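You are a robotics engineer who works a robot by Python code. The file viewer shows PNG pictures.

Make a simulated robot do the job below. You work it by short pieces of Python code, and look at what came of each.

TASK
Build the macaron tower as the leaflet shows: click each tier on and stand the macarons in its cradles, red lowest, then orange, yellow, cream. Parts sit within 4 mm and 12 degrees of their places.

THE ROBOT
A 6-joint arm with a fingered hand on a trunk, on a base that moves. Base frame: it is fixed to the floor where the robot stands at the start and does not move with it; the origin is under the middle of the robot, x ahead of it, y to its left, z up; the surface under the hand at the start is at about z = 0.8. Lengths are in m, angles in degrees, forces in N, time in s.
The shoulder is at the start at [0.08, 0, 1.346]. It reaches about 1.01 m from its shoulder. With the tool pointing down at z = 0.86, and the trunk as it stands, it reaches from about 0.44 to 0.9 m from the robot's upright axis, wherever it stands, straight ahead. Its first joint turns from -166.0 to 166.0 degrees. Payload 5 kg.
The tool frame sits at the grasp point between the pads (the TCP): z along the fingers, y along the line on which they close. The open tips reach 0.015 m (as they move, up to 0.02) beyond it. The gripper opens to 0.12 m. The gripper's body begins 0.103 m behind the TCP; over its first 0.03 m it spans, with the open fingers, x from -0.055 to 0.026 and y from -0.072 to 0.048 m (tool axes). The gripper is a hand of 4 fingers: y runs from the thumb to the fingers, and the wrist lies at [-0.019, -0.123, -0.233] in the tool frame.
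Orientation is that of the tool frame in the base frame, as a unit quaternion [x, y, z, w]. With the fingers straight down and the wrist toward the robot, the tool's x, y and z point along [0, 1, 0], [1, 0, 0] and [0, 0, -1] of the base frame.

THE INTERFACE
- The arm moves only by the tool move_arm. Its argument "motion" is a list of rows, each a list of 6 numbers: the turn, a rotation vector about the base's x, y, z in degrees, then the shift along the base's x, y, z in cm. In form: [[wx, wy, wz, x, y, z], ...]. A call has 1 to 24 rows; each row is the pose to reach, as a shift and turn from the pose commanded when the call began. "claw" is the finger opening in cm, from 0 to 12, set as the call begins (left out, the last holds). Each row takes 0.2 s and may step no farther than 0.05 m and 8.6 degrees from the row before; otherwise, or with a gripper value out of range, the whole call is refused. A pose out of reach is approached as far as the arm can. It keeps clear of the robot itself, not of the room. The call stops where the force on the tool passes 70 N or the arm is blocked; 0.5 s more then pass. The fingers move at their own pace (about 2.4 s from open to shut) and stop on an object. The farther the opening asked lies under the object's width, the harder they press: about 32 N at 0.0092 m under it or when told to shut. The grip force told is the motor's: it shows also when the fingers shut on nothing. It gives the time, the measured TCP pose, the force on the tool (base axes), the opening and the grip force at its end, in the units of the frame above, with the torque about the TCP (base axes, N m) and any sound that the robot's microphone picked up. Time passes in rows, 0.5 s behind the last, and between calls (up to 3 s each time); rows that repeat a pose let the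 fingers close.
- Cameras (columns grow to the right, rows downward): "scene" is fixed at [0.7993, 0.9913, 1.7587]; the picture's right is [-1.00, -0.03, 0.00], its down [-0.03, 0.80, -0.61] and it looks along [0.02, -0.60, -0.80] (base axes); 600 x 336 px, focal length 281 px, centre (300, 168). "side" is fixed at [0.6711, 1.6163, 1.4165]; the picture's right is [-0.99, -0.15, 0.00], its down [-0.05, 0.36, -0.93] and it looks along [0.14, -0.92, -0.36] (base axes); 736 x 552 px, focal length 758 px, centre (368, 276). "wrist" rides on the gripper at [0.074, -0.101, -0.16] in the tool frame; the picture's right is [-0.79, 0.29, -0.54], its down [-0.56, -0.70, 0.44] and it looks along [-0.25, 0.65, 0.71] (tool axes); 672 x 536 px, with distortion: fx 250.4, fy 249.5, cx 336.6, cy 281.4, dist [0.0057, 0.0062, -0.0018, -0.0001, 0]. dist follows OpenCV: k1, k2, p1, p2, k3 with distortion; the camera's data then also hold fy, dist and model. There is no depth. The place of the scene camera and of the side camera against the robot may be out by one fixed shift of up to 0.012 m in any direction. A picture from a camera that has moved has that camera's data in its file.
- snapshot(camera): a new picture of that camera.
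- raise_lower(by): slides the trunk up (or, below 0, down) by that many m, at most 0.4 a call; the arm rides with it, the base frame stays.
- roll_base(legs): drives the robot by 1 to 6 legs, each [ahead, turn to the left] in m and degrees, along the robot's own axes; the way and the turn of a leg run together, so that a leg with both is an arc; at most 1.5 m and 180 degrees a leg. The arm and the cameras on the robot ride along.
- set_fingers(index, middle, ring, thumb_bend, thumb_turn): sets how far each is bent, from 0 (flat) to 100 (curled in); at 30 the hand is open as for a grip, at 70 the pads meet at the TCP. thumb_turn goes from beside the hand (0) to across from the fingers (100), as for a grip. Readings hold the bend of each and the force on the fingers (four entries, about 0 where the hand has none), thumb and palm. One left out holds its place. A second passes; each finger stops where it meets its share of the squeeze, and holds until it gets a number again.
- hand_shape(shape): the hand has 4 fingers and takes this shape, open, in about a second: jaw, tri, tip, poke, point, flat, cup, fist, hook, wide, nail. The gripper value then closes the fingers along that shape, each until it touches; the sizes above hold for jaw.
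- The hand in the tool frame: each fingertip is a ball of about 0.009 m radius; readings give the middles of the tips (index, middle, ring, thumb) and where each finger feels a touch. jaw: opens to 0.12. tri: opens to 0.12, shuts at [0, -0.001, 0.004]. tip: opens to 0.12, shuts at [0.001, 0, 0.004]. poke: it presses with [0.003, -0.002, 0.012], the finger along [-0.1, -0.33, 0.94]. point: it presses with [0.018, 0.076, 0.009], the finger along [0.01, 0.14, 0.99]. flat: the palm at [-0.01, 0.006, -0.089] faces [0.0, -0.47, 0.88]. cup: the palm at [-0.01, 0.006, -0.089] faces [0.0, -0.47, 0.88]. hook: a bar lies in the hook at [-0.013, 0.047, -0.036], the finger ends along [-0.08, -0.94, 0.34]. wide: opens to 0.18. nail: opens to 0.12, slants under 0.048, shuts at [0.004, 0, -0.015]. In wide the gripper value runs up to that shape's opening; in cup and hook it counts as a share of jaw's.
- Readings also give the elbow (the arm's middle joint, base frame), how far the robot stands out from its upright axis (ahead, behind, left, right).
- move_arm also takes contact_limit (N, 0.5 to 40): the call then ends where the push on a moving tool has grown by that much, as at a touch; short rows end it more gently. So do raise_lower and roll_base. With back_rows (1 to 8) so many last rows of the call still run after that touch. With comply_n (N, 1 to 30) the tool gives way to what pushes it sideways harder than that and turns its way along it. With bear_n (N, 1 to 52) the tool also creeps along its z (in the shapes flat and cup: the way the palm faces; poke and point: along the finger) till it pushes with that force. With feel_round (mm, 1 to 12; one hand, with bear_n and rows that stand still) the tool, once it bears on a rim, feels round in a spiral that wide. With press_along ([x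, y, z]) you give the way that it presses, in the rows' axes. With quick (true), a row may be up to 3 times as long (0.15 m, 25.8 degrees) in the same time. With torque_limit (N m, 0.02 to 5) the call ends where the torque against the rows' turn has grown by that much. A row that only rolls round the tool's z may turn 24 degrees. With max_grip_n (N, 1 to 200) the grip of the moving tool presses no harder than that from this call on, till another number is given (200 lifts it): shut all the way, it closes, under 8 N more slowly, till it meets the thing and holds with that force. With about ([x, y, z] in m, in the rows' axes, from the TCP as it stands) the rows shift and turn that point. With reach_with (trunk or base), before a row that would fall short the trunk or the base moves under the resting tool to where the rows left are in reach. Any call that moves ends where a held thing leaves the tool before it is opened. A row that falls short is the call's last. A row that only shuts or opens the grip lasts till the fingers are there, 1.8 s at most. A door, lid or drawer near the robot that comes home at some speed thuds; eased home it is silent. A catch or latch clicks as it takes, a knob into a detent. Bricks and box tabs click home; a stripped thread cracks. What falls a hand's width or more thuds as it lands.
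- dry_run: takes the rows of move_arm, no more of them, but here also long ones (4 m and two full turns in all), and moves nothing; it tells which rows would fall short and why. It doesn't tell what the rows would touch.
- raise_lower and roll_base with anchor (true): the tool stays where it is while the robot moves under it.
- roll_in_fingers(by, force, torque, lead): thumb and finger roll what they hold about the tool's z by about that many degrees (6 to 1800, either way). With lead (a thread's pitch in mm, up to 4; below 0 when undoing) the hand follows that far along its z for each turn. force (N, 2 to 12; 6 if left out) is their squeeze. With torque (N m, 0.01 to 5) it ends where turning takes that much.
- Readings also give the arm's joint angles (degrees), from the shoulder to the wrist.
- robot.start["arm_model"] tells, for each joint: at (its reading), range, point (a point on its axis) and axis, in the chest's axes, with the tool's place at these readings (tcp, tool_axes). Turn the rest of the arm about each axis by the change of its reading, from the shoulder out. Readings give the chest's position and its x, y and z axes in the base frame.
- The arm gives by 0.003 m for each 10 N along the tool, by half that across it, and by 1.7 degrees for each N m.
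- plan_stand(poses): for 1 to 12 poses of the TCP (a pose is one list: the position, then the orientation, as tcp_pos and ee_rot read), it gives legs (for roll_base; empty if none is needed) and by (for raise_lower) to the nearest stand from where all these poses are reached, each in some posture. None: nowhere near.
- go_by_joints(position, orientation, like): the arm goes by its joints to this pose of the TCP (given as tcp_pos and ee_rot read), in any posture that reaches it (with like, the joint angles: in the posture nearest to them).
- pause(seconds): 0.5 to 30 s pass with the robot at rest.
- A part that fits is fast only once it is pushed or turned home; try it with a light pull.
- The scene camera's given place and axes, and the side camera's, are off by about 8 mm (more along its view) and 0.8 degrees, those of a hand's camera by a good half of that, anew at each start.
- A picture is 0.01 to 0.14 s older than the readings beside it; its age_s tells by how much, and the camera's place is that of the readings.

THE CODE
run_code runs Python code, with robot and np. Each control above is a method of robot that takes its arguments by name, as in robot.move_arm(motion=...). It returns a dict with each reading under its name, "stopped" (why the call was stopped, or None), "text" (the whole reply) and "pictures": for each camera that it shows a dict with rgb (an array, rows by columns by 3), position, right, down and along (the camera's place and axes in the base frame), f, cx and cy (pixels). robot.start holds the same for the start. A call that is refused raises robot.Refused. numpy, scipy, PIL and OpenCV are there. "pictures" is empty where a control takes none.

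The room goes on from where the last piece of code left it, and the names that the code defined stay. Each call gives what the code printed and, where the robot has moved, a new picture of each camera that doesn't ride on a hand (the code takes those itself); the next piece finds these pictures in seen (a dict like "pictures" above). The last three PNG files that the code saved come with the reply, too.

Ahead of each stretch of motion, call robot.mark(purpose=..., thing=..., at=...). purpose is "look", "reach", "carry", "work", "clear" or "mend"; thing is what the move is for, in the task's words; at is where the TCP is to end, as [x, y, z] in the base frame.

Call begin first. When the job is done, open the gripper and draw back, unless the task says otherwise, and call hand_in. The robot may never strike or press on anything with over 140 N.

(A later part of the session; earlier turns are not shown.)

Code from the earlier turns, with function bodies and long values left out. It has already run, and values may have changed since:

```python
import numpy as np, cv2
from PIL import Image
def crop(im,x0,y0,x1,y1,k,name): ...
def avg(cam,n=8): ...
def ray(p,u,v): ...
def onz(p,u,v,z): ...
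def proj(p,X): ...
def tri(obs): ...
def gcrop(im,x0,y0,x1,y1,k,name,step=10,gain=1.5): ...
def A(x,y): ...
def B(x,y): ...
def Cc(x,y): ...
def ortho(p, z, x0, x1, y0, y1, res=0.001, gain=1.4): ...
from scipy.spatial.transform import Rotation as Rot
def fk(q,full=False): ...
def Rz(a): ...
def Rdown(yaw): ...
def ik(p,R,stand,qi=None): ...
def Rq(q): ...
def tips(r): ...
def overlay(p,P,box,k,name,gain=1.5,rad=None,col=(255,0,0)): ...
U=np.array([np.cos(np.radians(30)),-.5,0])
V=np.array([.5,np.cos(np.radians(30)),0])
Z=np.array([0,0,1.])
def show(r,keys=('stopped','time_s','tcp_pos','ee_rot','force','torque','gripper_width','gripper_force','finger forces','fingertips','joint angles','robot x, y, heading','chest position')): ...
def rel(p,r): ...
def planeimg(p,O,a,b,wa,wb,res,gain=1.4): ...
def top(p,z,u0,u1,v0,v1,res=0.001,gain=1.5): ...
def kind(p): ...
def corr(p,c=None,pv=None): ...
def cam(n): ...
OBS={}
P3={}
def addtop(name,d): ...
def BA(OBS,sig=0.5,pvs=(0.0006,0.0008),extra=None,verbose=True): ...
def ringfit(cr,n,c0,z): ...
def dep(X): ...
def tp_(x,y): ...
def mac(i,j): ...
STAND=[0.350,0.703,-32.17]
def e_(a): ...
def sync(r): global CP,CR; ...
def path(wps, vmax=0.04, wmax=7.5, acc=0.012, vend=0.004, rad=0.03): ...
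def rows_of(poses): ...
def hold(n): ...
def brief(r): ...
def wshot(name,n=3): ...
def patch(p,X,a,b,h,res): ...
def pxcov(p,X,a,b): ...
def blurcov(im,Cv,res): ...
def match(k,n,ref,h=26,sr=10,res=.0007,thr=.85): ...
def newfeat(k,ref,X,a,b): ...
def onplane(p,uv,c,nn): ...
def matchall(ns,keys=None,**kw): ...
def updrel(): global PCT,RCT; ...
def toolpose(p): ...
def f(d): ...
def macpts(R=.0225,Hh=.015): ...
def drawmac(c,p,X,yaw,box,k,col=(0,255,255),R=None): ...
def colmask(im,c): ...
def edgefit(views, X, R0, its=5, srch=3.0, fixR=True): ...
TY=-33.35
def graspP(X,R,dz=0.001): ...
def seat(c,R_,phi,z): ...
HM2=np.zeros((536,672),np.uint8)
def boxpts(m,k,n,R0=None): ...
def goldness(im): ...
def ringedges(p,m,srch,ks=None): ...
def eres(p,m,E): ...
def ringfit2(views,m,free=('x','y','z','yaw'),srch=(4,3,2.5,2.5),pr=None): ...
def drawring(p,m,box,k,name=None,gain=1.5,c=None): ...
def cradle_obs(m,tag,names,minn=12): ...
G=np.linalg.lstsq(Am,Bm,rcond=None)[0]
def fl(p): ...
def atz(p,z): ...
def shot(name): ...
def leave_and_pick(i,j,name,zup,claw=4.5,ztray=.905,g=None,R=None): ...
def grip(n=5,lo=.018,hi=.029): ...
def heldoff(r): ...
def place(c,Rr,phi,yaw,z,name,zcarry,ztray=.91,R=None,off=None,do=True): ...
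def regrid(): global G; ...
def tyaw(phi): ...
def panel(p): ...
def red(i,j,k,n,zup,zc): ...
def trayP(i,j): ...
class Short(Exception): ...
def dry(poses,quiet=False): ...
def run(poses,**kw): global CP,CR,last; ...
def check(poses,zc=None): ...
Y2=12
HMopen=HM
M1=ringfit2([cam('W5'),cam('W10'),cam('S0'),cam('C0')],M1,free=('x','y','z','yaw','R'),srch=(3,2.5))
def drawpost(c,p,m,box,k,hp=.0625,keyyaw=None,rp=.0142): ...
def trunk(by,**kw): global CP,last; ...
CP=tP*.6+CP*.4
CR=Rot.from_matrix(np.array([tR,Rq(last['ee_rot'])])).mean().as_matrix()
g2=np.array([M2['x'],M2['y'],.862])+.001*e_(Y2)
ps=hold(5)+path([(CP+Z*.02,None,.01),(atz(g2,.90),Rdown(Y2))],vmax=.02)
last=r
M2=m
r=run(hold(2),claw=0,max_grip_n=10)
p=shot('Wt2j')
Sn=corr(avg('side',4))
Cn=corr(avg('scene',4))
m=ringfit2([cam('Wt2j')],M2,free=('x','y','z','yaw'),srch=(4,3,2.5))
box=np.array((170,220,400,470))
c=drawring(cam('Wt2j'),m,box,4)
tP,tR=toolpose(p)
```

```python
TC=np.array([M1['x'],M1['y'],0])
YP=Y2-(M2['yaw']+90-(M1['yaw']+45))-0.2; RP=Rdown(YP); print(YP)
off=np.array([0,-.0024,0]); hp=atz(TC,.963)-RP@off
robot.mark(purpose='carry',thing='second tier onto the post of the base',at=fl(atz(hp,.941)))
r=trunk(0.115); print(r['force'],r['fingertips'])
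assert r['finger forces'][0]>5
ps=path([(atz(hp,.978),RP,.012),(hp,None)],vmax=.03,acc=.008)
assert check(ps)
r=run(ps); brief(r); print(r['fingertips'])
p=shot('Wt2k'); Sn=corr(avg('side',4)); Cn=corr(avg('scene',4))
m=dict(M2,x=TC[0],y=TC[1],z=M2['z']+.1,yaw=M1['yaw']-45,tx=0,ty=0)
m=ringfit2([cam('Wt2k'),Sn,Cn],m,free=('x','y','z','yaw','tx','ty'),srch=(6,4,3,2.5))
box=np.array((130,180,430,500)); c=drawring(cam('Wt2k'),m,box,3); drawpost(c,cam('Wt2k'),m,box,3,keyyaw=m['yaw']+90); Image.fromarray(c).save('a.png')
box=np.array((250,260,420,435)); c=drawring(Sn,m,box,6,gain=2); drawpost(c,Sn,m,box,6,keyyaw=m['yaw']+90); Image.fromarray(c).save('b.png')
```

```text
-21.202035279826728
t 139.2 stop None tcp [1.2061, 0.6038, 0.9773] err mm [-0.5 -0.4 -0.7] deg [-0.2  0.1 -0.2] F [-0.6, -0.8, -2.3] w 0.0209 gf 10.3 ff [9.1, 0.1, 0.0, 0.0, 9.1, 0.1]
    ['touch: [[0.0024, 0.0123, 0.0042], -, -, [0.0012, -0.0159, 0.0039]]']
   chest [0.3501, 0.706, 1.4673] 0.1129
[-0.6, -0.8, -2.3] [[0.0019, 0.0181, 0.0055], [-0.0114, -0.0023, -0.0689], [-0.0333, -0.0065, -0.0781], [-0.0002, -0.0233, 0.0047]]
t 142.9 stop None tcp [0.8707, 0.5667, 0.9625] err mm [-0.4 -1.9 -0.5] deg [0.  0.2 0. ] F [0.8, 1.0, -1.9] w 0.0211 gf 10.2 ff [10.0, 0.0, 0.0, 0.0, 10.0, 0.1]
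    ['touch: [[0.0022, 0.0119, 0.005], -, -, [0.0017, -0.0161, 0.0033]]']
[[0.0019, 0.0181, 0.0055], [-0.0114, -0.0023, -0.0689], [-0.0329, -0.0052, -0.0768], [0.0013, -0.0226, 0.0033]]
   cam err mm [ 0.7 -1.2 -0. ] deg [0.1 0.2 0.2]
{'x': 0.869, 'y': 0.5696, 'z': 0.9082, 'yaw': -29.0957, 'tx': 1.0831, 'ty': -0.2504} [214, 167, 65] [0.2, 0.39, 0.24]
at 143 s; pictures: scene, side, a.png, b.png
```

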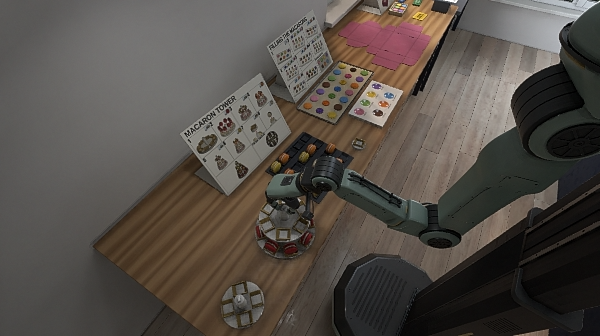

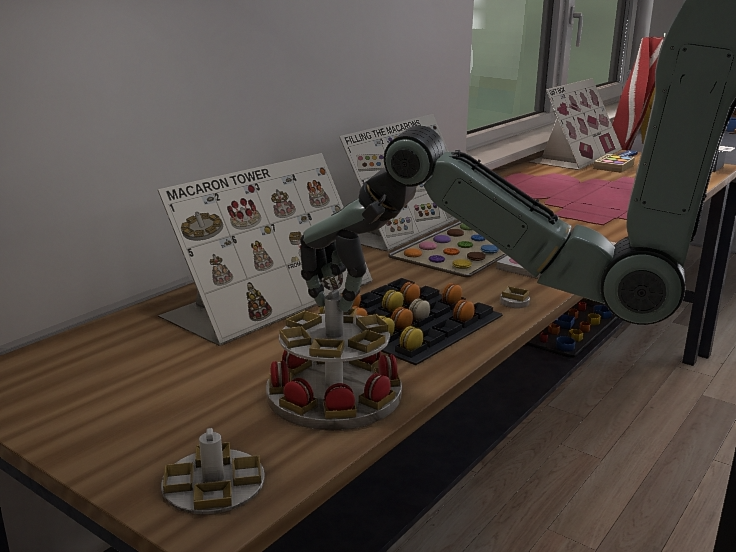

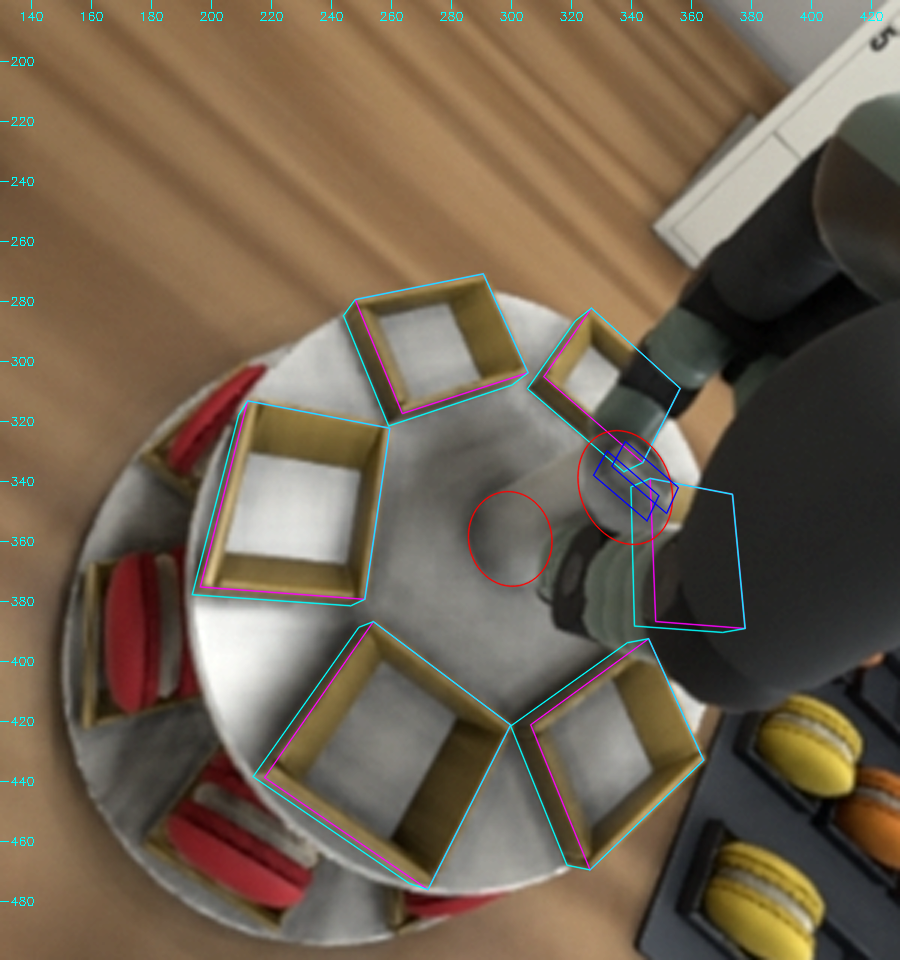

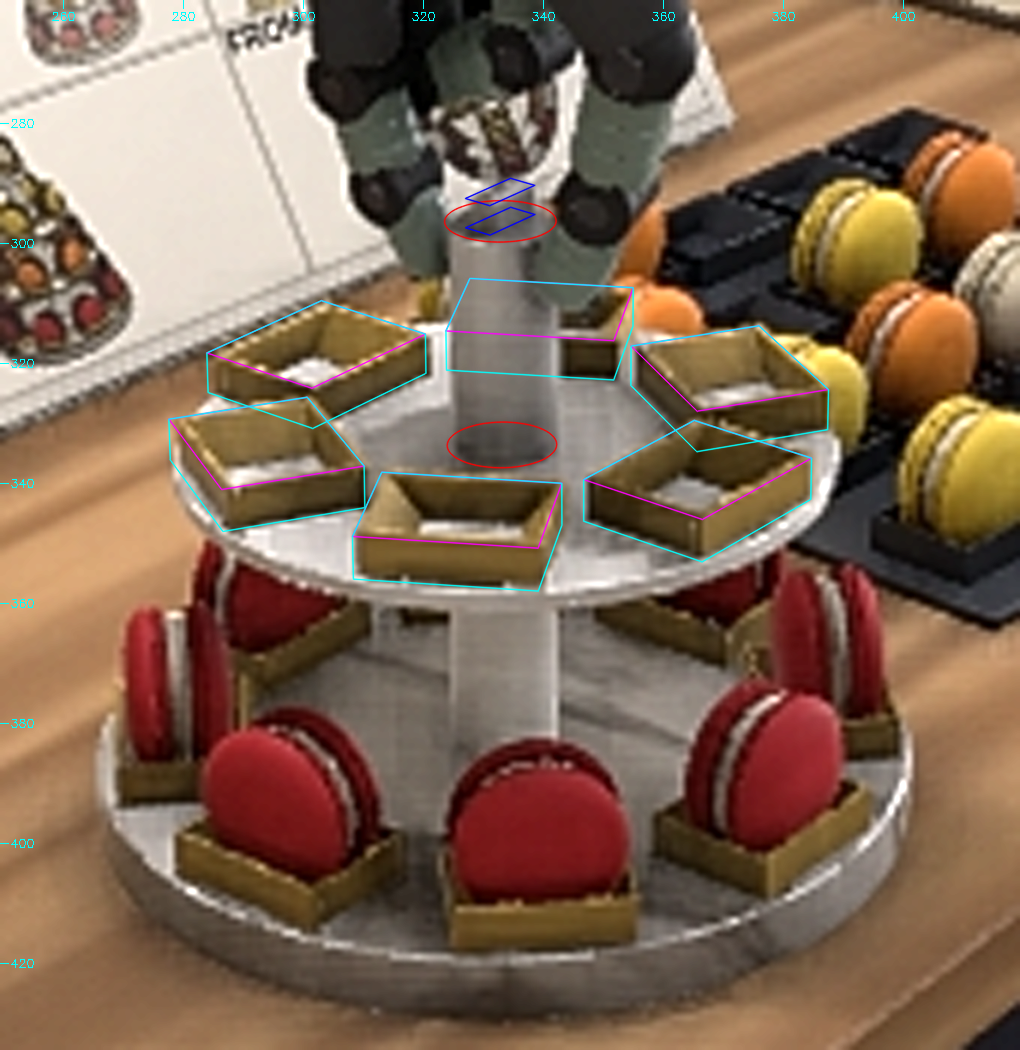

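```python
c0=CP.copy(); R0=CR.copy()
robot.mark(purpose='work',thing='click the second tier onto the base',at=fl(c0-Z*.02))
r=run([(c0-Z*d,R0) for d in (.004,.008,.011,.013,.015,.017,.019,.021,.023)],contact_limit=5); print(r['text'])
p=shot('Wt2l'); Sn=corr(avg('side',4)); Cn=corr(avg('scene',4)); print(toolpose(p)[0]-c0)
m2=ringfit2([cam('Wt2l'),Sn,Cn],dict(m,z=m['z']+r['tcp_pos'][2]-c0[2]),free=('x','y','z','yaw','tx','ty'),srch=(4,3,2.5))
```

```text
time_s: 144.5
tcp_pos: [0.8695, 0.5682, 0.9528]
ee_rot: [0.825, 0.565, -0.001, -0.001]
force: [-0.1, 0.0, -2.0]
torque: [-0.01, 0.01, -0.01]
gripper_width: 0.0215
gripper_force: 9.8
shape: tip
bend: [63.0, 100.0, 100.0, 61.0, 100.0]
finger forces: [10.3, 0.1, 0.0, 0.1, 10.3, 0.0]
fingertips: [[0.0019, 0.0181, 0.0055], [-0.0114, -0.0023, -0.0689], [-0.0329, -0.0052, -0.0768], [0.0013, -0.0226, 0.0033]]
touch: [[0.0024, 0.0114, 0.0045], -, -, [0.0013, -0.0147, 0.0027]]
joint angles: [-20.5, -2.4, 0.0, 120.7, -5.7, -81.9, 8.3]
elbow: [0.4391, 0.6561, 1.0613]
joints allow a turn about the tool's z of: [70.0, -90.0]
trunk travel left (down, up): [-0.747, 0.093]
robot x, y, heading: [0.3505, 0.7016, -32.0]
stands out: [0.569, 0.296, 0.338, 0.338]
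chest position: [0.3484, 0.7053, 1.4677]
chest axes: [[0.847, -0.5316, 0.0001], [0.5316, 0.847, -0.0001], [0.0, 0.0001, 1.0]]
stopped in row 6: the force on the tool changed by as much as was asked; the commanded pose now lies on the row's line, as far along as the tool got
   cam err mm [ 0.8  0.7 -0.1] deg [0.  0.  0.1]
[-0.00079992  0.00036623 -0.01026106]
{'x': 0.8671, 'y': 0.5716, 'z': 0.899, 'yaw': -29.48, 'tx': 1.235, 'ty': 0.2813} [212, 164, 66] [0.2, 0.24, 0.21]
at 144 s; pictures: scene, side
```

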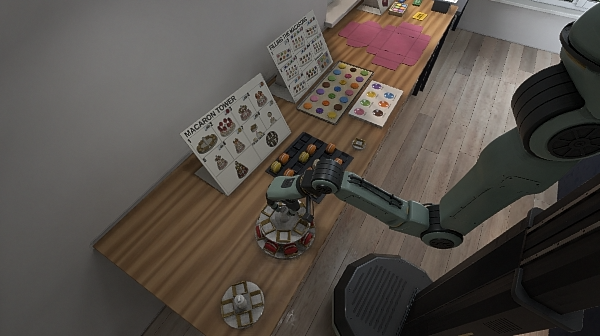

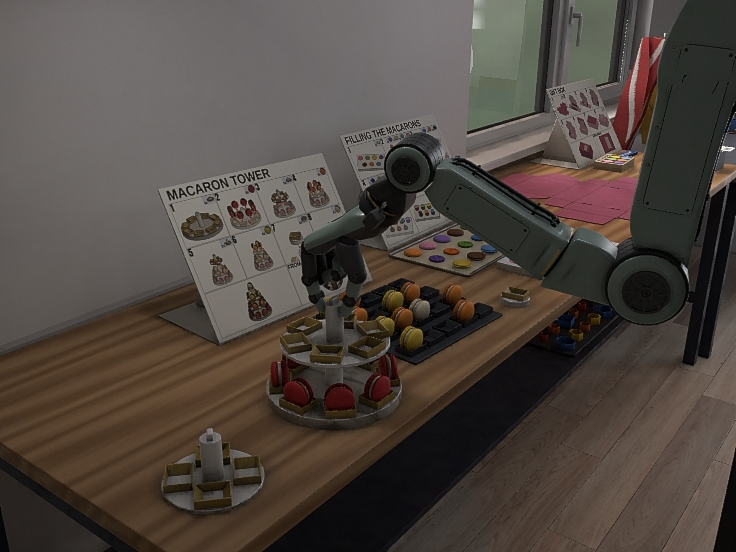

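```python
CP=np.array([c0[0],c0[1],c0[2]-.010]); CR=R0
def meas(m,name,free=('x','y','z','yaw','tx','ty'),srch=(4,3,2.5)):
    p=shot(name); Sn=corr(avg('side',4)); Cn=corr(avg('scene',4))
    mm=ringfit2([cam(name),Sn,Cn],m,free=free,srch=srch)
    print('   off mm',round((mm['x']-TC[0])*1000,1),round((mm['y']-TC[1])*1000,1)); return mm,Sn,Cn
d=np.array([M1['x']-m2['x'],M1['y']-m2['y'],0]); R1=Rz(.3)@R0
r=run([(CP+d*.5,R1),(CP+d,R1)]); brief(r)
m3,Sn,Cn=meas(dict(m2,x=M1['x'],y=M1['y']),'Wt2m')
```

```text
t 145.3 stop None tcp [0.8719, 0.5658, 0.9526] err mm [-1.  -0.6 -0.4] deg [ 0.   0.2 -0.3] F [0.7, 0.0, -2.1] w 0.0215 gf 10.0 ff [10.2, 0.0, 0.1, 0.0, 10.1, 0.0]
    ['touch: [[0.0015, 0.0113, 0.0047], -, -, [0.0011, -0.0145, 0.0026]]']
   cam err mm [-2.6 -0.3 -1.1] deg [ 0.1  0.3 -0.2]
{'x': 0.8672, 'y': 0.5692, 'z': 0.898, 'yaw': -29.6181, 'tx': 1.7796, 'ty': 0.2519} [225, 156, 58] [0.2, 0.35, 0.29]
   off mm -1.7 -0.3
at 145 s; pictures: scene, side
```

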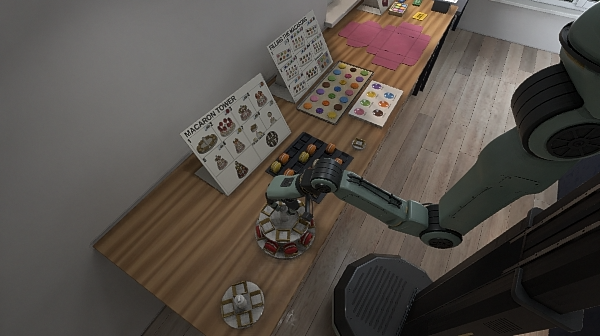

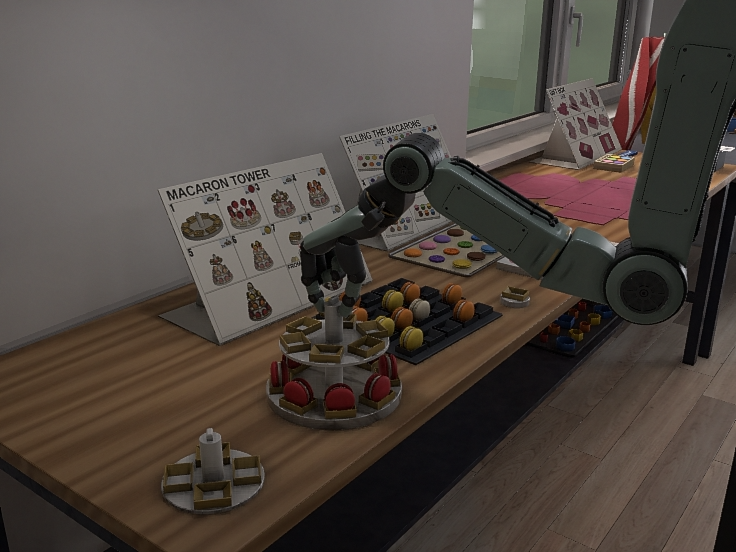

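```python
print('S+C'); ringfit2([Sn,Cn],m3,free=('x','y','z','yaw','tx','ty'),srch=(3,2.5))
print('S'); ringfit2([Sn],m3,free=('x','y','yaw'),srch=(3,2.5)); ringfit2([Sn],M1,free=('x','y','yaw'),srch=(2.5,2))
print('C'); ringfit2([Cn],m3,free=('x','y','yaw'),srch=(2,1.5))
print('W'); ringfit2([cam('Wt2m')],m3,free=('x','y','yaw'),srch=(3,2.5)); ringfit2([cam('Wt2m')],M1,free=('x','y'),srch=(3,2.5))
box=np.array((130,180,430,500)); c=drawring(cam('Wt2m'),m3,box,3); drawring(cam('Wt2m'),M1,box,3,c=c); Image.fromarray(c).save('a.png')
box=np.array((305,285,365,390)); c=gcrop(Sn['rgb'],*box,10,None,gain=2); drawpost(c,Sn,m3,box,10); drawpost(c,Sn,M1,box,10); Image.fromarray(c).save('b.png')
```

```text
S+C
{'x': 0.8682, 'y': 0.5685, 'z': 0.8977, 'yaw': -29.7285, 'tx': 1.8188, 'ty': 0.3918} [161, 57] [0.25, 0.12]
S
{'x': 0.868, 'y': 0.569, 'yaw': -29.7338} [161] [0.2]
{'x': 0.8684, 'y': 0.5695, 'yaw': 15.4136} [140] [0.32]
C
{'x': 0.868, 'y': 0.5693, 'yaw': -29.9235} [72] [0.23]
W
{'x': 0.8671, 'y': 0.5692, 'yaw': -29.6233} [217] [0.19]
{'x': 0.8675, 'y': 0.5691} [74] [0.54]
at 145 s; pictures: a.png, b.png
```

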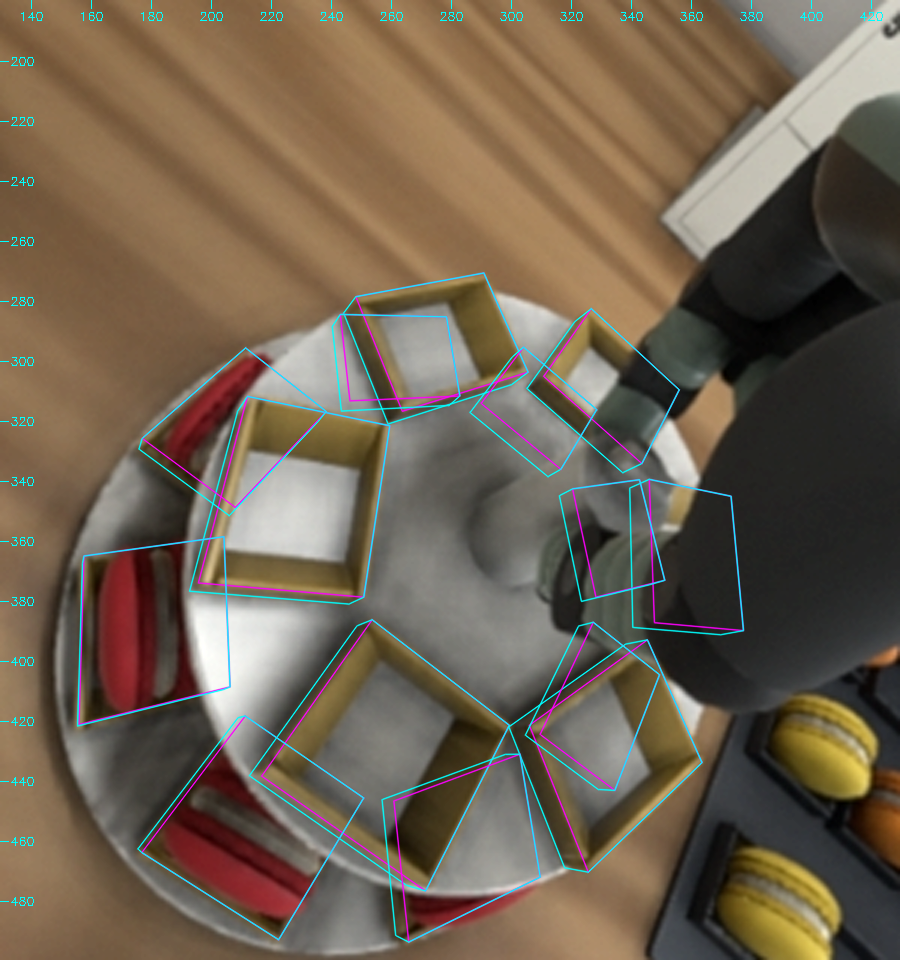

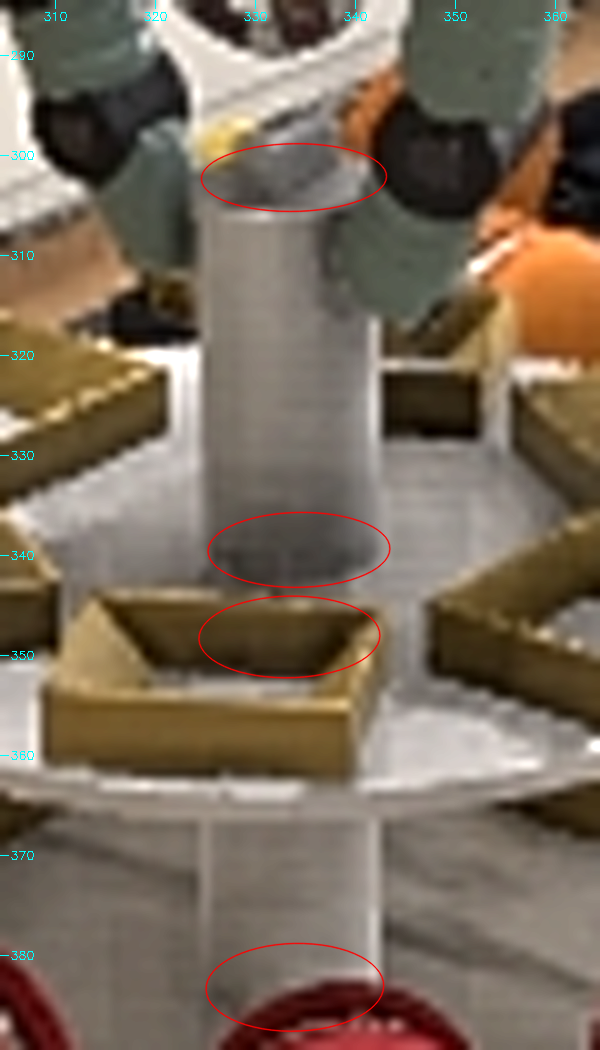

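```python
c1=CP+np.array([.0003,.0002,0]); R1=CR.copy()
r=run([(c1-Z*d,R1) for d in (.002,.004,.006,.008,.010,.012,.014)],contact_limit=7); print(r['text'])
m4,Sn,Cn=meas(dict(m3,z=m3['z']+r['tcp_pos'][2]-c1[2]),'Wt2n')
```

```text
time_s: 147.1
tcp_pos: [0.8717, 0.5677, 0.9462]
ee_rot: [0.824, 0.566, -0.001, -0.001]
force: [0.2, 3.8, -1.3]
torque: [-0.01, -0.02, 0.01]
gripper_width: 0.0219
gripper_force: 9.7
shape: tip
bend: [64.0, 100.0, 100.0, 61.0, 100.0]
finger forces: [9.9, 0.0, 0.0, 0.0, 10.8, 0.0]
fingertips: [[0.0015, 0.0171, 0.0052], [-0.0114, -0.0023, -0.0689], [-0.0329, -0.0052, -0.0768], [0.0011, -0.0239, 0.0025]]
touch: [[0.0024, 0.0109, 0.0056], -, -, [0.0014, -0.0174, 0.0035]]
joint angles: [-20.2, -2.5, 0.0, 119.4, -5.5, -80.5, 8.2]
elbow: [0.4352, 0.6592, 1.0571]
joints allow a turn about the tool's z of: [70.0, -100.0]
trunk travel left (down, up): [-0.747, 0.093]
robot x, y, heading: [0.3505, 0.7016, -32.0]
stands out: [0.572, 0.296, 0.338, 0.338]
chest position: [0.349, 0.7066, 1.4676]
chest axes: [[0.8471, -0.5315, 0.0004], [0.5315, 0.8471, -0.0003], [-0.0002, 0.0005, 1.0]]
heard: snap
stopped in row 6: the force on the tool changed by as much as was asked; the commanded pose now lies on the row's line, as far along as the tool got
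   cam err mm [-0.3 -0.4  0.6] deg [0.1 0.  0. ]
{'x': 0.8686, 'y': 0.5692, 'z': 0.8889, 'yaw': -29.691, 'tx': -0.515, 'ty': -0.5792} [221, 170, 64] [0.3, 0.24, 0.24]
   off mm -0.3 -0.2
at 147 s; pictures: scene, side
```

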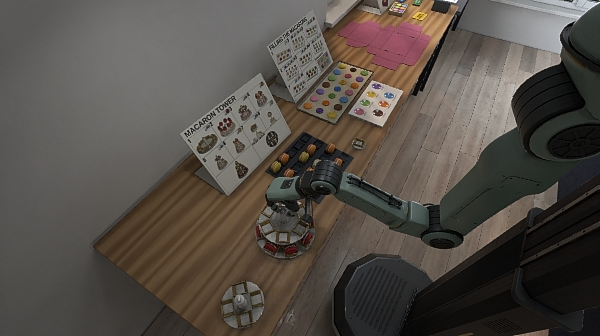

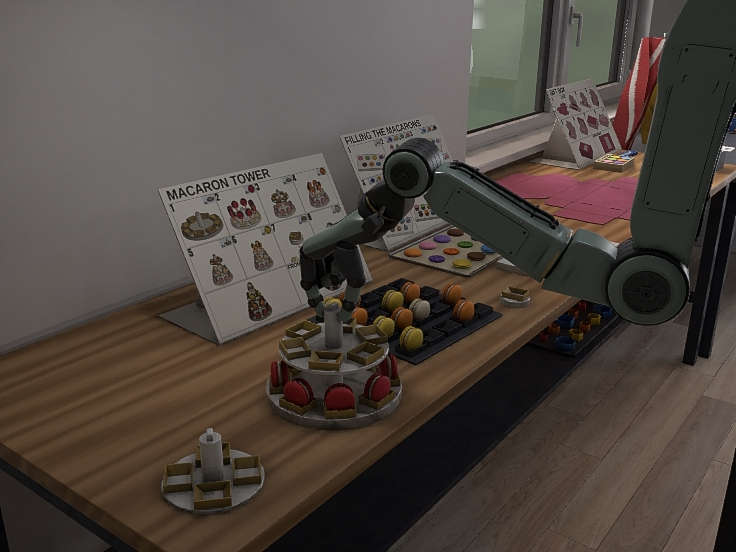

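```python
CP=np.array([c1[0],c1[1],.9462]); CR=R1; c2=CP.copy()
robot.mark(purpose='work',thing='light pull to check the second tier',at=fl(c2+Z*.002))
r=run([(c2+Z*d+[0,.0006,0],R1) for d in (.001,.0018,.0022,.0022,.0022)]); print(r['text'])
m5,Sn,Cn=meas(m4,'Wt2o')
```

```text
time_s: 148.1
tcp_pos: [0.8728, 0.5666, 0.9474]
ee_rot: [0.824, 0.566, -0.002, -0.001]
force: [0.4, 2.6, -4.3]
mean force: [0.65, 2.98, -4.52]
torque: [-0.04, -0.02, 0.0]
gripper_width: 0.0207
gripper_force: 10.1
shape: tip
bend: [64.0, 100.0, 100.0, 61.0, 100.0]
finger forces: [9.2, 0.0, 0.0, 0.0, 9.6, 0.0]
fingertips: [[0.0015, 0.0171, 0.0052], [-0.0114, -0.0023, -0.0689], [-0.0329, -0.0052, -0.0768], [0.0007, -0.0241, 0.0048]]
touch: [[0.0024, 0.0111, 0.0054], -, -, [0.0017, -0.0163, 0.0044]]
joint angles: [-20.3, -2.4, 0.0, 119.6, -5.6, -80.8, 8.3]
elbow: [0.437, 0.6564, 1.0598]
joints allow a turn about the tool's z of: [70.0, -90.0]
trunk travel left (down, up): [-0.747, 0.093]
robot x, y, heading: [0.3505, 0.7016, -32.0]
stands out: [0.572, 0.296, 0.338, 0.338]
chest position: [0.3495, 0.7048, 1.4676]
chest axes: [[0.8469, -0.5317, -0.0002], [0.5317, 0.8469, -0.0005], [0.0004, 0.0003, 1.0]]
   cam err mm [-2.   1.1 -1.7] deg [ 0.1  0.3 -0.2]
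{'x': 0.8681, 'y': 0.5706, 'z': 0.8895, 'yaw': -29.8027, 'tx': -0.6022, 'ty': -0.4973} [209, 168, 60] [0.18, 0.24, 0.28]
   off mm -0.8 1.2
at 148 s; pictures: scene, side
```

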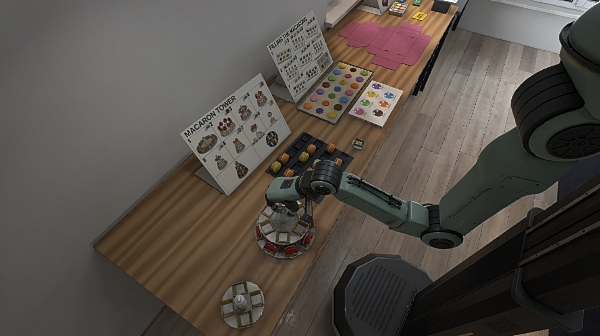

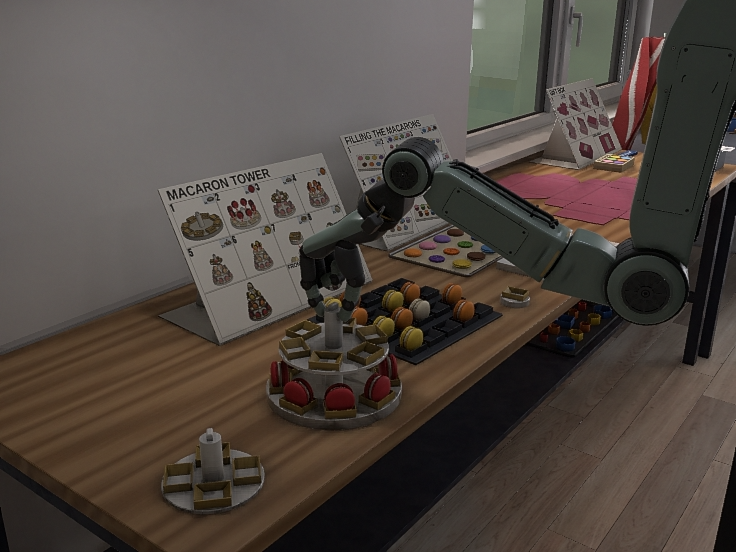

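```python
T2=dict(M2,x=M1['x'],y=M1['y'],z=.8886,yaw=-29.5)
def hand(sep=.043):
    d=(sep-.043)/2
    I=[((.001,.0205+d,.005),.008),((.002,.0295+.85*d,-.013),.009),((.005,.038+.55*d,-.040),.0095),((.01,.036,-.095),.011)]
    Th=[((0,-.0225-d,.004),.009),((0,-.034-.8*d,-.023),.011),((0,-.044-.45*d,-.065),.013),((0,-.034,-.105),.016)]
    up=.008 if sep>.05 else 0
    Mi=[((-.013,.036,-.095),.011),((-.013,.028+up*.5,-.043),.0095),((-.012,-.002+up*.6,-.045+up),.009),((-.011,-.003,-.067+up),.008)]
    Ri=[((-.036,.034,-.1),.011),((-.034,.025+up*.5,-.052),.0095),((-.033,-.005+up*.6,-.053+up),.009)]
    out=[]
    for ch in (I,Th,Mi,Ri):
        for (a,ra),(b,rb) in zip(ch[:-1],ch[1:]):
            for t in np.linspace(0,1,8): out.append([*(np.array(a)*(1-t)+np.array(b)*t),ra*(1-t)+rb*t])
    out+=[[.074,-.101,-.16,.025],[.035,-.101,-.16,.02],[-.015,-.06,-.125,.035],[-.015,.0,-.11,.03]]
    return np.array(out)
def sdcyl(P,c,ax,r,h):
    d=P-c; a=d@ax; q=np.linalg.norm(d-np.outer(a,ax),axis=1)-r; w=abs(a)-h
    return np.hypot(np.maximum(q,0),np.maximum(w,0))+np.minimum(np.maximum(q,w),0)
def sdbox(P,c,yaw,hs):
    q=abs((P-c)@Rz(yaw))-hs; return np.linalg.norm(np.maximum(q,0),axis=1)+np.minimum(q.max(1),0)
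def clear(tcp,R,m,k,sep,others=None,post=True):
    H=hand(sep); P=tcp+H[:,:3]@R.T; o=np.array([m['x'],m['y'],m['z']]); res={}
    if post:
        res['post']=(sdcyl(P,o+Z*.031,Z,.0142,.031)-H[:,3]).min(); res['key']=(sdbox(P,o+Z*.066,m['yaw']+90,[.008,.004,.004])-H[:,3]).min()
    res['cr']=min((sdbox(P,o+m['R']*e_(m['yaw']+360/m['n']*j)+Z*.006,m['yaw']+360/m['n']*j,[.018,.0225,.006])-H[:,3]).min() for j in range(m['n']))
    if m['n']>1: res['mac']=min((sdcyl(P,o+m['R']*e_(m['yaw']+360/m['n']*j)+Z*.0235,e_(m['yaw']+360/m['n']*j),.016,.0085)-.006-H[:,3]).min() for j in range(m['n']) if j!=k)
    return res
def lean(yaw,a): return Rdown(yaw)@Rot.from_euler('y',-a,degrees=True).as_matrix()   # a>0: wrist leans to tool +x
print(lean(0,30)@[0,0,-1])
OFFM=np.array([0.0003,-.001,.002])
for k in range(6):
    phi=T2['yaw']+60*k
    for yaw in [y for y in (phi-360,phi-180,phi) if -110<y<100]:
        for a in (0,28,-28):
            R=lean(yaw,a); tcp=seat(TC,.064,phi,.9106)-R@OFFM
            cl=[clear(tcp+Z*dz,R,T2,k,.0525) for dz in (0,.005,.01,.02,.03)]
            s={kk:round(1000*min(c[kk] for c in cl),1) for kk in cl[0]}
            out=[]
            for zc in (1.467,1.52):
                q,e=ik(tcp,R,STAND+[zc]); q2,e2=ik(tcp+Z*.075,R,STAND+[zc],q); out.append((int(e<2e-3),int(e2<2e-3),int(q[1]),int(q[5]),int(q2[5])))
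            print(k,round(phi),round(yaw),a,{kk:float(v) for kk,v in s.items()},out)
```

```text
[0.        0.5       0.8660254]
0 -30 -30 0 {'post': -2.0, 'key': 6.2, 'cr': 2.4, 'mac': 24.7} [(1, 1, 4, -74, -87), (1, 1, 2, -66, -78)]
0 -30 -30 28 {'post': 4.2, 'key': 11.1, 'cr': 2.7, 'mac': 15.8} [(1, 1, 10, -83, -92), (1, 1, 9, -76, -86)]
0 -30 -30 -28 {'post': 4.4, 'key': 11.4, 'cr': 2.5, 'mac': 8.4} [(1, 1, 0, -65, -76), (1, 1, 0, -57, -68)]
1 30 30 0 {'post': -2.0, 'key': 1.4, 'cr': 2.4, 'mac': 24.7} [(1, 1, 8, -83, -94), (1, 1, 7, -75, -86)]
1 30 30 28 {'post': 4.2, 'key': 10.3, 'cr': 2.7, 'mac': 15.8} [(1, 1, -2, -63, -75), (1, 1, -3, -54, -66)]
1 30 30 -28 {'post': 4.4, 'key': 11.2, 'cr': 2.5, 'mac': 8.4} [(1, 1, 20, -94, -103), (1, 1, 20, -88, -97)]
2 90 -90 0 {'post': -0.6, 'key': 4.6, 'cr': 2.6, 'mac': 23.1} [(1, 0, 9, -112, -114), (1, 1, 8, -105, -114)]
2 90 -90 28 {'post': 7.0, 'key': 13.0, 'cr': 2.8, 'mac': 14.0} [(0, 0, 21, -114, -114), (0, 0, 25, -114, -114)]
2 90 -90 -28 {'post': 3.6, 'key': 11.0, 'cr': 2.6, 'mac': -1.6} [(1, 1, -5, -89, -98), (1, 1, -6, -83, -92)]
2 90 90 0 {'post': -2.0, 'key': 1.4, 'cr': 2.4, 'mac': 24.7} [(1, 0, 17, -113, -114), (1, 0, 16, -106, -114)]
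2 90 90 28 {'post': 4.2, 'key': 10.9, 'cr': 2.7, 'mac': 15.8} [(1, 1, 2, -96, -105), (1, 1, 1, -90, -98)]
2 90 90 -28 {'post': 4.4, 'key': 10.6, 'cr': 2.5, 'mac': 8.4} [(0, 0, 40, -114, -110), (1, 0, 36, -111, -114)]
3 150 -30 0 {'post': -0.6, 'key': 8.9, 'cr': 2.6, 'mac': 23.1} [(1, 1, -12, -77, -90), (1, 1, -13, -68, -80)]
3 150 -30 28 {'post': 7.0, 'key': 14.1, 'cr': 2.8, 'mac': 14.0} [(1, 1, -4, -92, -102), (1, 1, -4, -86, -95)]
3 150 -30 -28 {'post': 3.6, 'key': 10.4, 'cr': 2.6, 'mac': -1.6} [(1, 1, -17, -63, -76), (1, 1, -18, -55, -67)]
4 210 30 0 {'post': -0.6, 'key': 4.9, 'cr': 2.6, 'mac': 23.1} [(1, 1, 0, -92, -103), (1, 1, -2, -85, -95)]
4 210 30 28 {'post': 7.0, 'key': 13.5, 'cr': 2.8, 'mac': 14.0} [(1, 1, -15, -65, -78), (1, 1, -16, -56, -68)]
4 210 30 -28 {'post': 3.6, 'key': 9.7, 'cr': 2.6, 'mac': -1.6} [(1, 1, 11, -106, -114), (1, 1, 11, -100, -109)]
5 270 -90 0 {'post': -2.0, 'key': 1.4, 'cr': 2.4, 'mac': 24.7} [(1, 1, 8, -102, -111), (1, 1, 7, -95, -105)]
5 270 -90 28 {'post': 4.2, 'key': 10.9, 'cr': 2.7, 'mac': 15.8} [(0, 0, 23, -114, -114), (1, 0, 24, -109, -114)]
5 270 -90 -28 {'post': 4.4, 'key': 10.6, 'cr': 2.5, 'mac': 8.4} [(1, 1, -7, -75, -86), (1, 1, -7, -68, -78)]
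5 270 90 0 {'post': -0.6, 'key': 4.6, 'cr': 2.6, 'mac': 23.1} [(0, 0, 24, -114, -114), (1, 0, 24, -110, -114)]
5 270 90 28 {'post': 7.0, 'key': 13.0, 'cr': 2.8, 'mac': 14.0} [(1, 1, 11, -105, -113), (1, 1, 10, -99, -107)]
5 270 90 -28 {'post': 3.6, 'key': 11.0, 'cr': 2.6, 'mac': -1.6} [(0, 0, 48, -114, -111), (0, 0, 52, -101, -105)]
at 148 s; pictures: none, as the robot has not moved
```

```python
ZG=.8355
TOWER=[dict(M1,full=True),dict(T2,full=True)]
TRAYC=G[0]+1.5*G[1]+2*G[2]
Lp=np.array([P3[k] for k in P3 if k[0]=='L' and len(OBS[k])>2]); Lc=Lp.mean(0); Ln=np.linalg.svd(Lp-Lc)[2][2]; Ln*=-np.sign(Ln@U)
def gap(tcp,R,sep,held=None):
    H=hand(sep)
    if held is not None: H=np.vstack([H,held])
    P=tcp+H[:,:3]@R.T; d={}
    for i,m in enumerate(TOWER):
        o=np.array([m['x'],m['y'],m['z']])
        d['ring%d'%i]=(sdcyl(P,o+Z*.02,Z,m['R']+.024,.026)-H[:,3]).min()
        if m['n']>1: d['post%d'%i]=(sdcyl(P,o+Z*.035,Z,.0142,.035)-H[:,3]).min()
    d['tray']=(sdbox(P,atz(TRAYC,.83),TY,[.12,.135,.0245])-H[:,3]).min()
    v=P@V; sel=(v>.47)&(v<.96)&(P[:,2]<1.11)
    if sel.any(): d['leaf']=((P[sel]-Lc)@Ln-H[sel,3]).min()
    return d
def safe(ps,sep,held=None,margin=.008):
    a,b=CP,ps[-1][0]; worst={}; seq=[(CP,CR)]+list(ps)
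    for (p0,R0),(p1,R1) in zip(seq[:-1],seq[1:]):
        for t in (.5,1):
            p=p0*(1-t)+p1*t
            if min(np.linalg.norm((p-a)[:2]),np.linalg.norm((p-b)[:2]))<.003: continue
            for k,v in gap(p,R1,sep,held).items(): worst[k]=min(worst.get(k,1),v)
    print('   gaps mm',{k:int(v*1000) for k,v in worst.items() if v<.05}); return min(worst.values())>margin
HELD=np.array([[0,-.001,.0035,.023]])
def leave_and_pick(i,j,name,zup,claw=3.8,ztray=.93,g=None,R=None,wait=2,sep=None):
    g=trayP(i,j) if g is None else g; R=Rdown(TY) if R is None else R
    ps=hold(wait)+path([(atz(CP,zup),None),(atz(g,ztray),R),(g,None)])
    if not (safe(ps,sep or claw/100+.0155) and check(ps)): raise Exception('plan')
    robot.mark(purpose='reach',thing=name,at=fl(g))
    r=run(ps,claw=claw); brief(r)
    if r['stopped']: raise Exception('stopped')
    return r
def place2(m,k,R,name,zcarry,ztray=.94,off=None,dz=0,held=HELD,sep=.043,go=True):
    if off is None: off=heldoff(last)+[0,0,.0035]
    sp=seat(np.array([m['x'],m['y'],0]),m['R'],m['yaw']+360/m['n']*k,m['z']+.023+dz)-R@off
    ps=path([(atz(CP,ztray),None),(atz(sp,zcarry),R),(sp,None)],vend=.002); ps=ps+[ps[-1]]
    if not (safe(ps,sep,held) and check(ps)): raise Exception('plan')
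    if not go: return ps
    robot.mark(purpose='carry',thing=name,at=fl(sp))
    r=run(ps); brief(r)
    if r['stopped']: raise Exception('stopped')
    return r
CP=CP+np.array([-.0012,.0002,-.0005])
robot.mark(purpose='clear',thing='second tier',at=fl(atz(CP,1.0)))
leave_and_pick(1,1,'orange macaron 1',1.01,ztray=.95)
grip(); a=panel(shot('Wo1')); Image.fromarray(a).save('a.png')
Sn=corr(avg('side',4)); Cn=corr(avg('scene',4))
m=ringfit2([Sn,Cn],dict(T2,tx=0,ty=0),free=('x','y','z','yaw','tx','ty'),srch=(3,2.5)); m=ringfit2([Sn,Cn],T2,free=('x','y','z','yaw'),srch=(3,2.5))
box=np.array((250,280,420,435)); c=drawring(Sn,m,box,6,gain=2); drawpost(c,Sn,m,box,6,keyyaw=m['yaw']+90); Image.fromarray(c).save('b.png')
```

```text
gaps mm {'ring1': 40, 'post1': 18}
t 152.9 stop None tcp [0.7862, 0.3276, 0.8363] err mm [ 0.4 -1.3  0.8] deg [-0.1  0.2  0.1] F [0.5, -0.5, -0.8] w 0.0395 gf 0.0 ff [0.0, 0.1, 0.0, 0.0, 0.0, 0.0]
t 154.6 stop None tcp [0.786, 0.3277, 0.8365] err mm [ 0.2 -1.2  1. ] deg [-0.1  0.2  0.1] F [0.0, 0.9, -0.3] w 0.0235 gf 4.4 ff [5.5, 0.0, 0.1, 0.0, 5.4, 0.0]
    ['mean force: [0.17, -0.17, 0.22]', 'touch: [[0.0013, 0.0126, 0.0054], -, -, [0.0005, -0.0145, 0.0032]]']
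   cam err mm [0.8 0.5 0.7] deg [-0.   0.2 -0.1]
{'x': 0.869, 'y': 0.5694, 'z': 0.8888, 'yaw': -29.6591, 'tx': -0.4921, 'ty': -0.5545} [185, 93] [0.22, 0.12]
{'x': 0.8688, 'y': 0.5694, 'z': 0.8885, 'yaw': -29.9773} [184, 92] [0.32, 0.12]
at 155 s; pictures: scene, side, a.png, b.png
```

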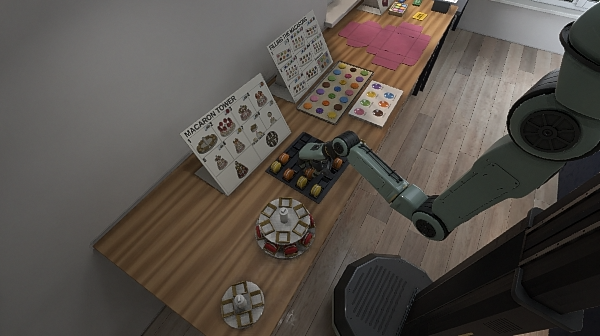

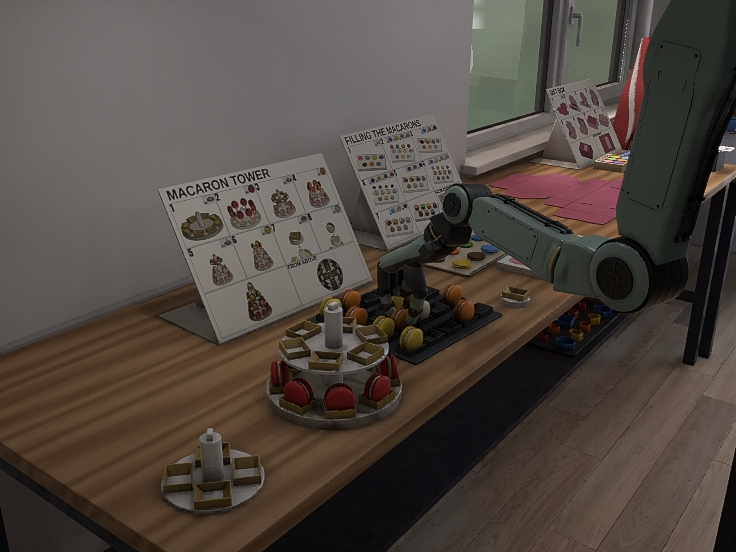

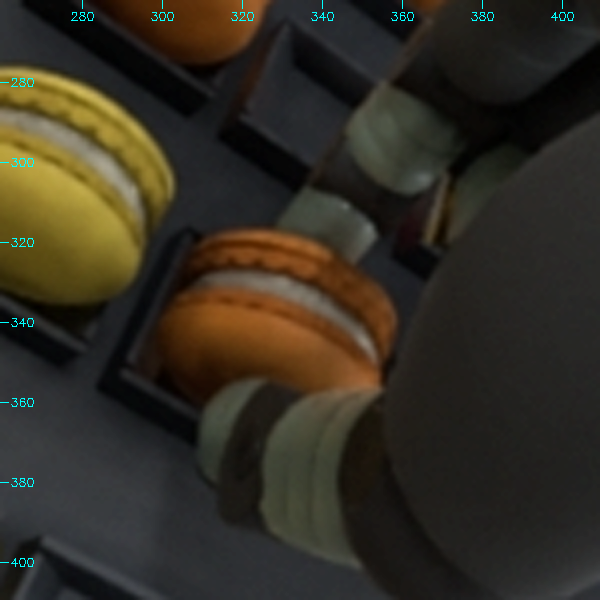

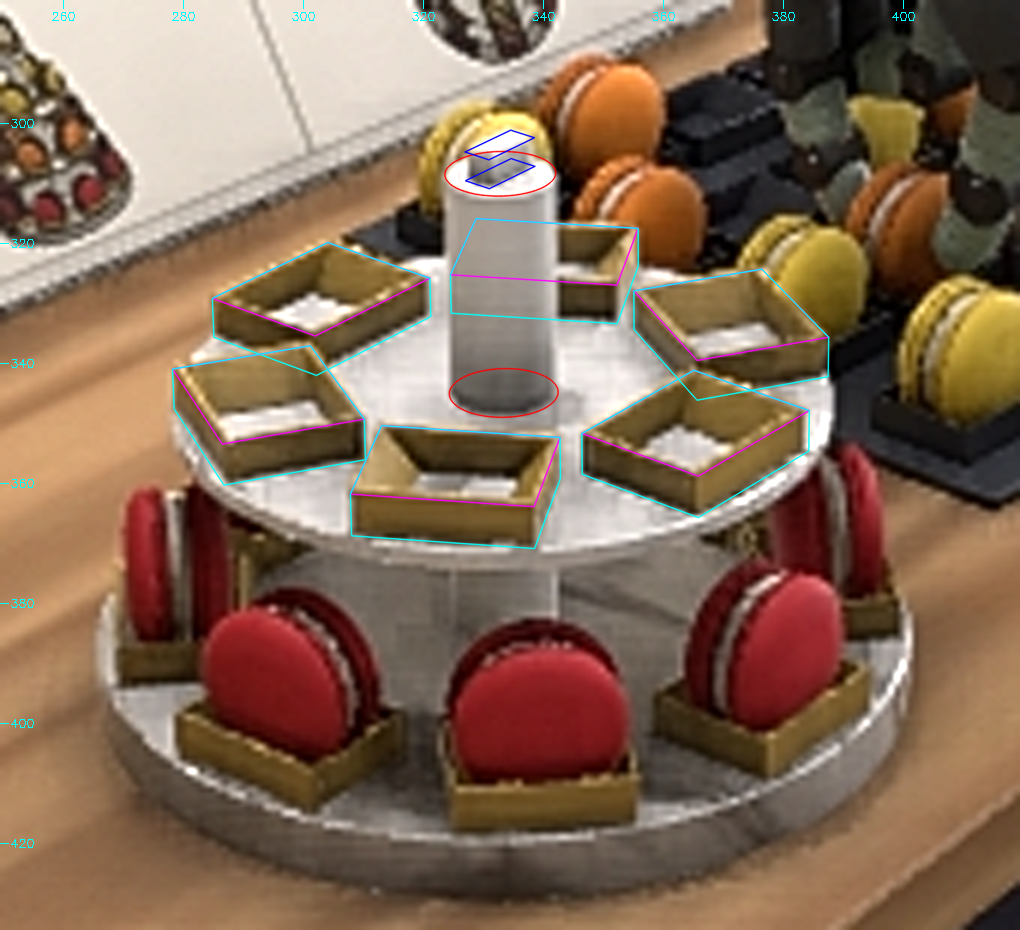

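```python
ringfit2([cam('S0'),cam('C0')],dict(M1,tx=0,ty=0),free=('x','y','z','yaw','tx','ty'),srch=(3,2.5))
T2=dict(T2,x=.869,y=.5694,z=.8887,yaw=-29.66,tx=-.4,ty=-.45); TOWER[1]=T2
def tiltdz(m,k):
    v=m['R']*e_(m['yaw']+360/m['n']*k); return float((Rot.from_rotvec(np.radians([m.get('tx',0),m.get('ty',0),0])).as_matrix()@v)[2])
OR={0:(T2['yaw'],28),1:(T2['yaw']+60,28),2:(T2['yaw']-60,-28),3:(T2['yaw'],28),4:(T2['yaw']+60,25),5:(T2['yaw']-60,-28)}
for k in range(6):
    try: place2(T2,k,lean(*OR[k]),'',1.005 if k in(1,2,3) else .985,ztray=.975,go=False); print(k,'ok')
    except Exception as e: print(k,e)
```

```text
{'x': 0.8692, 'y': 0.57, 'z': 0.8207, 'yaw': 15.9573, 'tx': -0.137, 'ty': -0.3071} [246, 110] [0.19, 0.18]
   gaps mm {'ring1': 4, 'post1': 17}
0 plan
   gaps mm {'ring1': 29, 'post1': 19}
1 ok
   gaps mm {'ring1': 29, 'post1': 14}
2 ok
   gaps mm {'ring1': 25, 'post1': 26}
3 ok
   gaps mm {'ring1': 13, 'post1': 23}
4 ok
   gaps mm {'ring1': 14, 'post1': 26}
5 ok
at 155 s; pictures: scene, side
```

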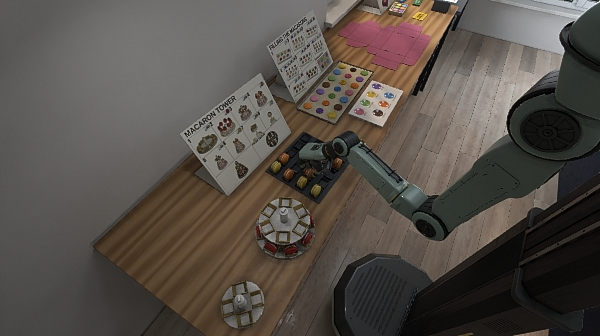

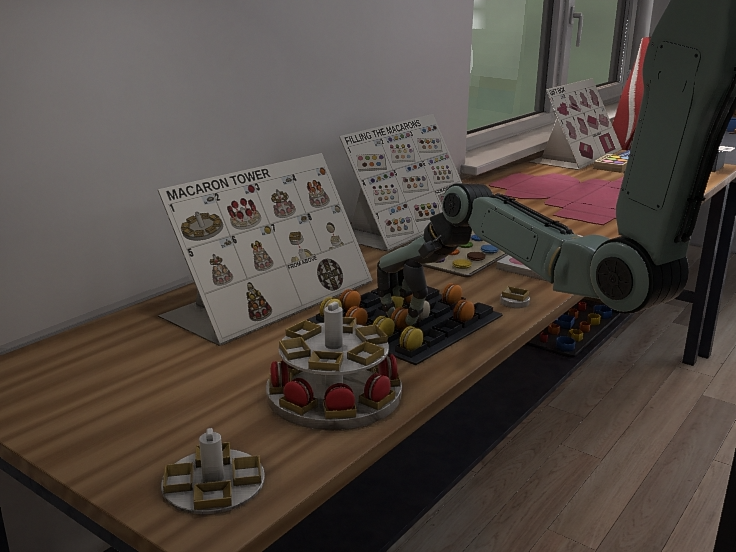

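```python
T2.update(tx=-.3,ty=-.3)
CP=CP+np.array([.0004,-.0002,.0005])
place2(T2,2,lean(*OR[2]),'orange macaron 1 to its cradle on the second tier',1.008,ztray=.98,dz=tiltdz(T2,2))
p=shot('Wop1'); gcrop(p['rgb'],230,230,430,430,5,'a.png',step=20)
gcrop(avg('side',3)['rgb'],250,240,450,430,5,'b.png',gain=2)
```

```text
gaps mm {'ring1': 27, 'post1': 17}
t 158.9 stop None tcp [0.8658, 0.6301, 0.9152] err mm [-0.9 -1.4  0.9] deg [0.  0.1 0. ] F [-0.5, 0.0, 2.4] w 0.0237 gf 4.8 ff [5.9, 0.1, 0.1, 0.0, 5.6, 0.1]
    ['touch: [[0.002, 0.013, 0.0049], -, -, [-0.0006, -0.0148, 0.0032]]']
   cam err mm [-2.6 -1.1  0.5] deg [0.2 0.2 0. ]
at 159 s; pictures: scene, side, a.png, b.png
```

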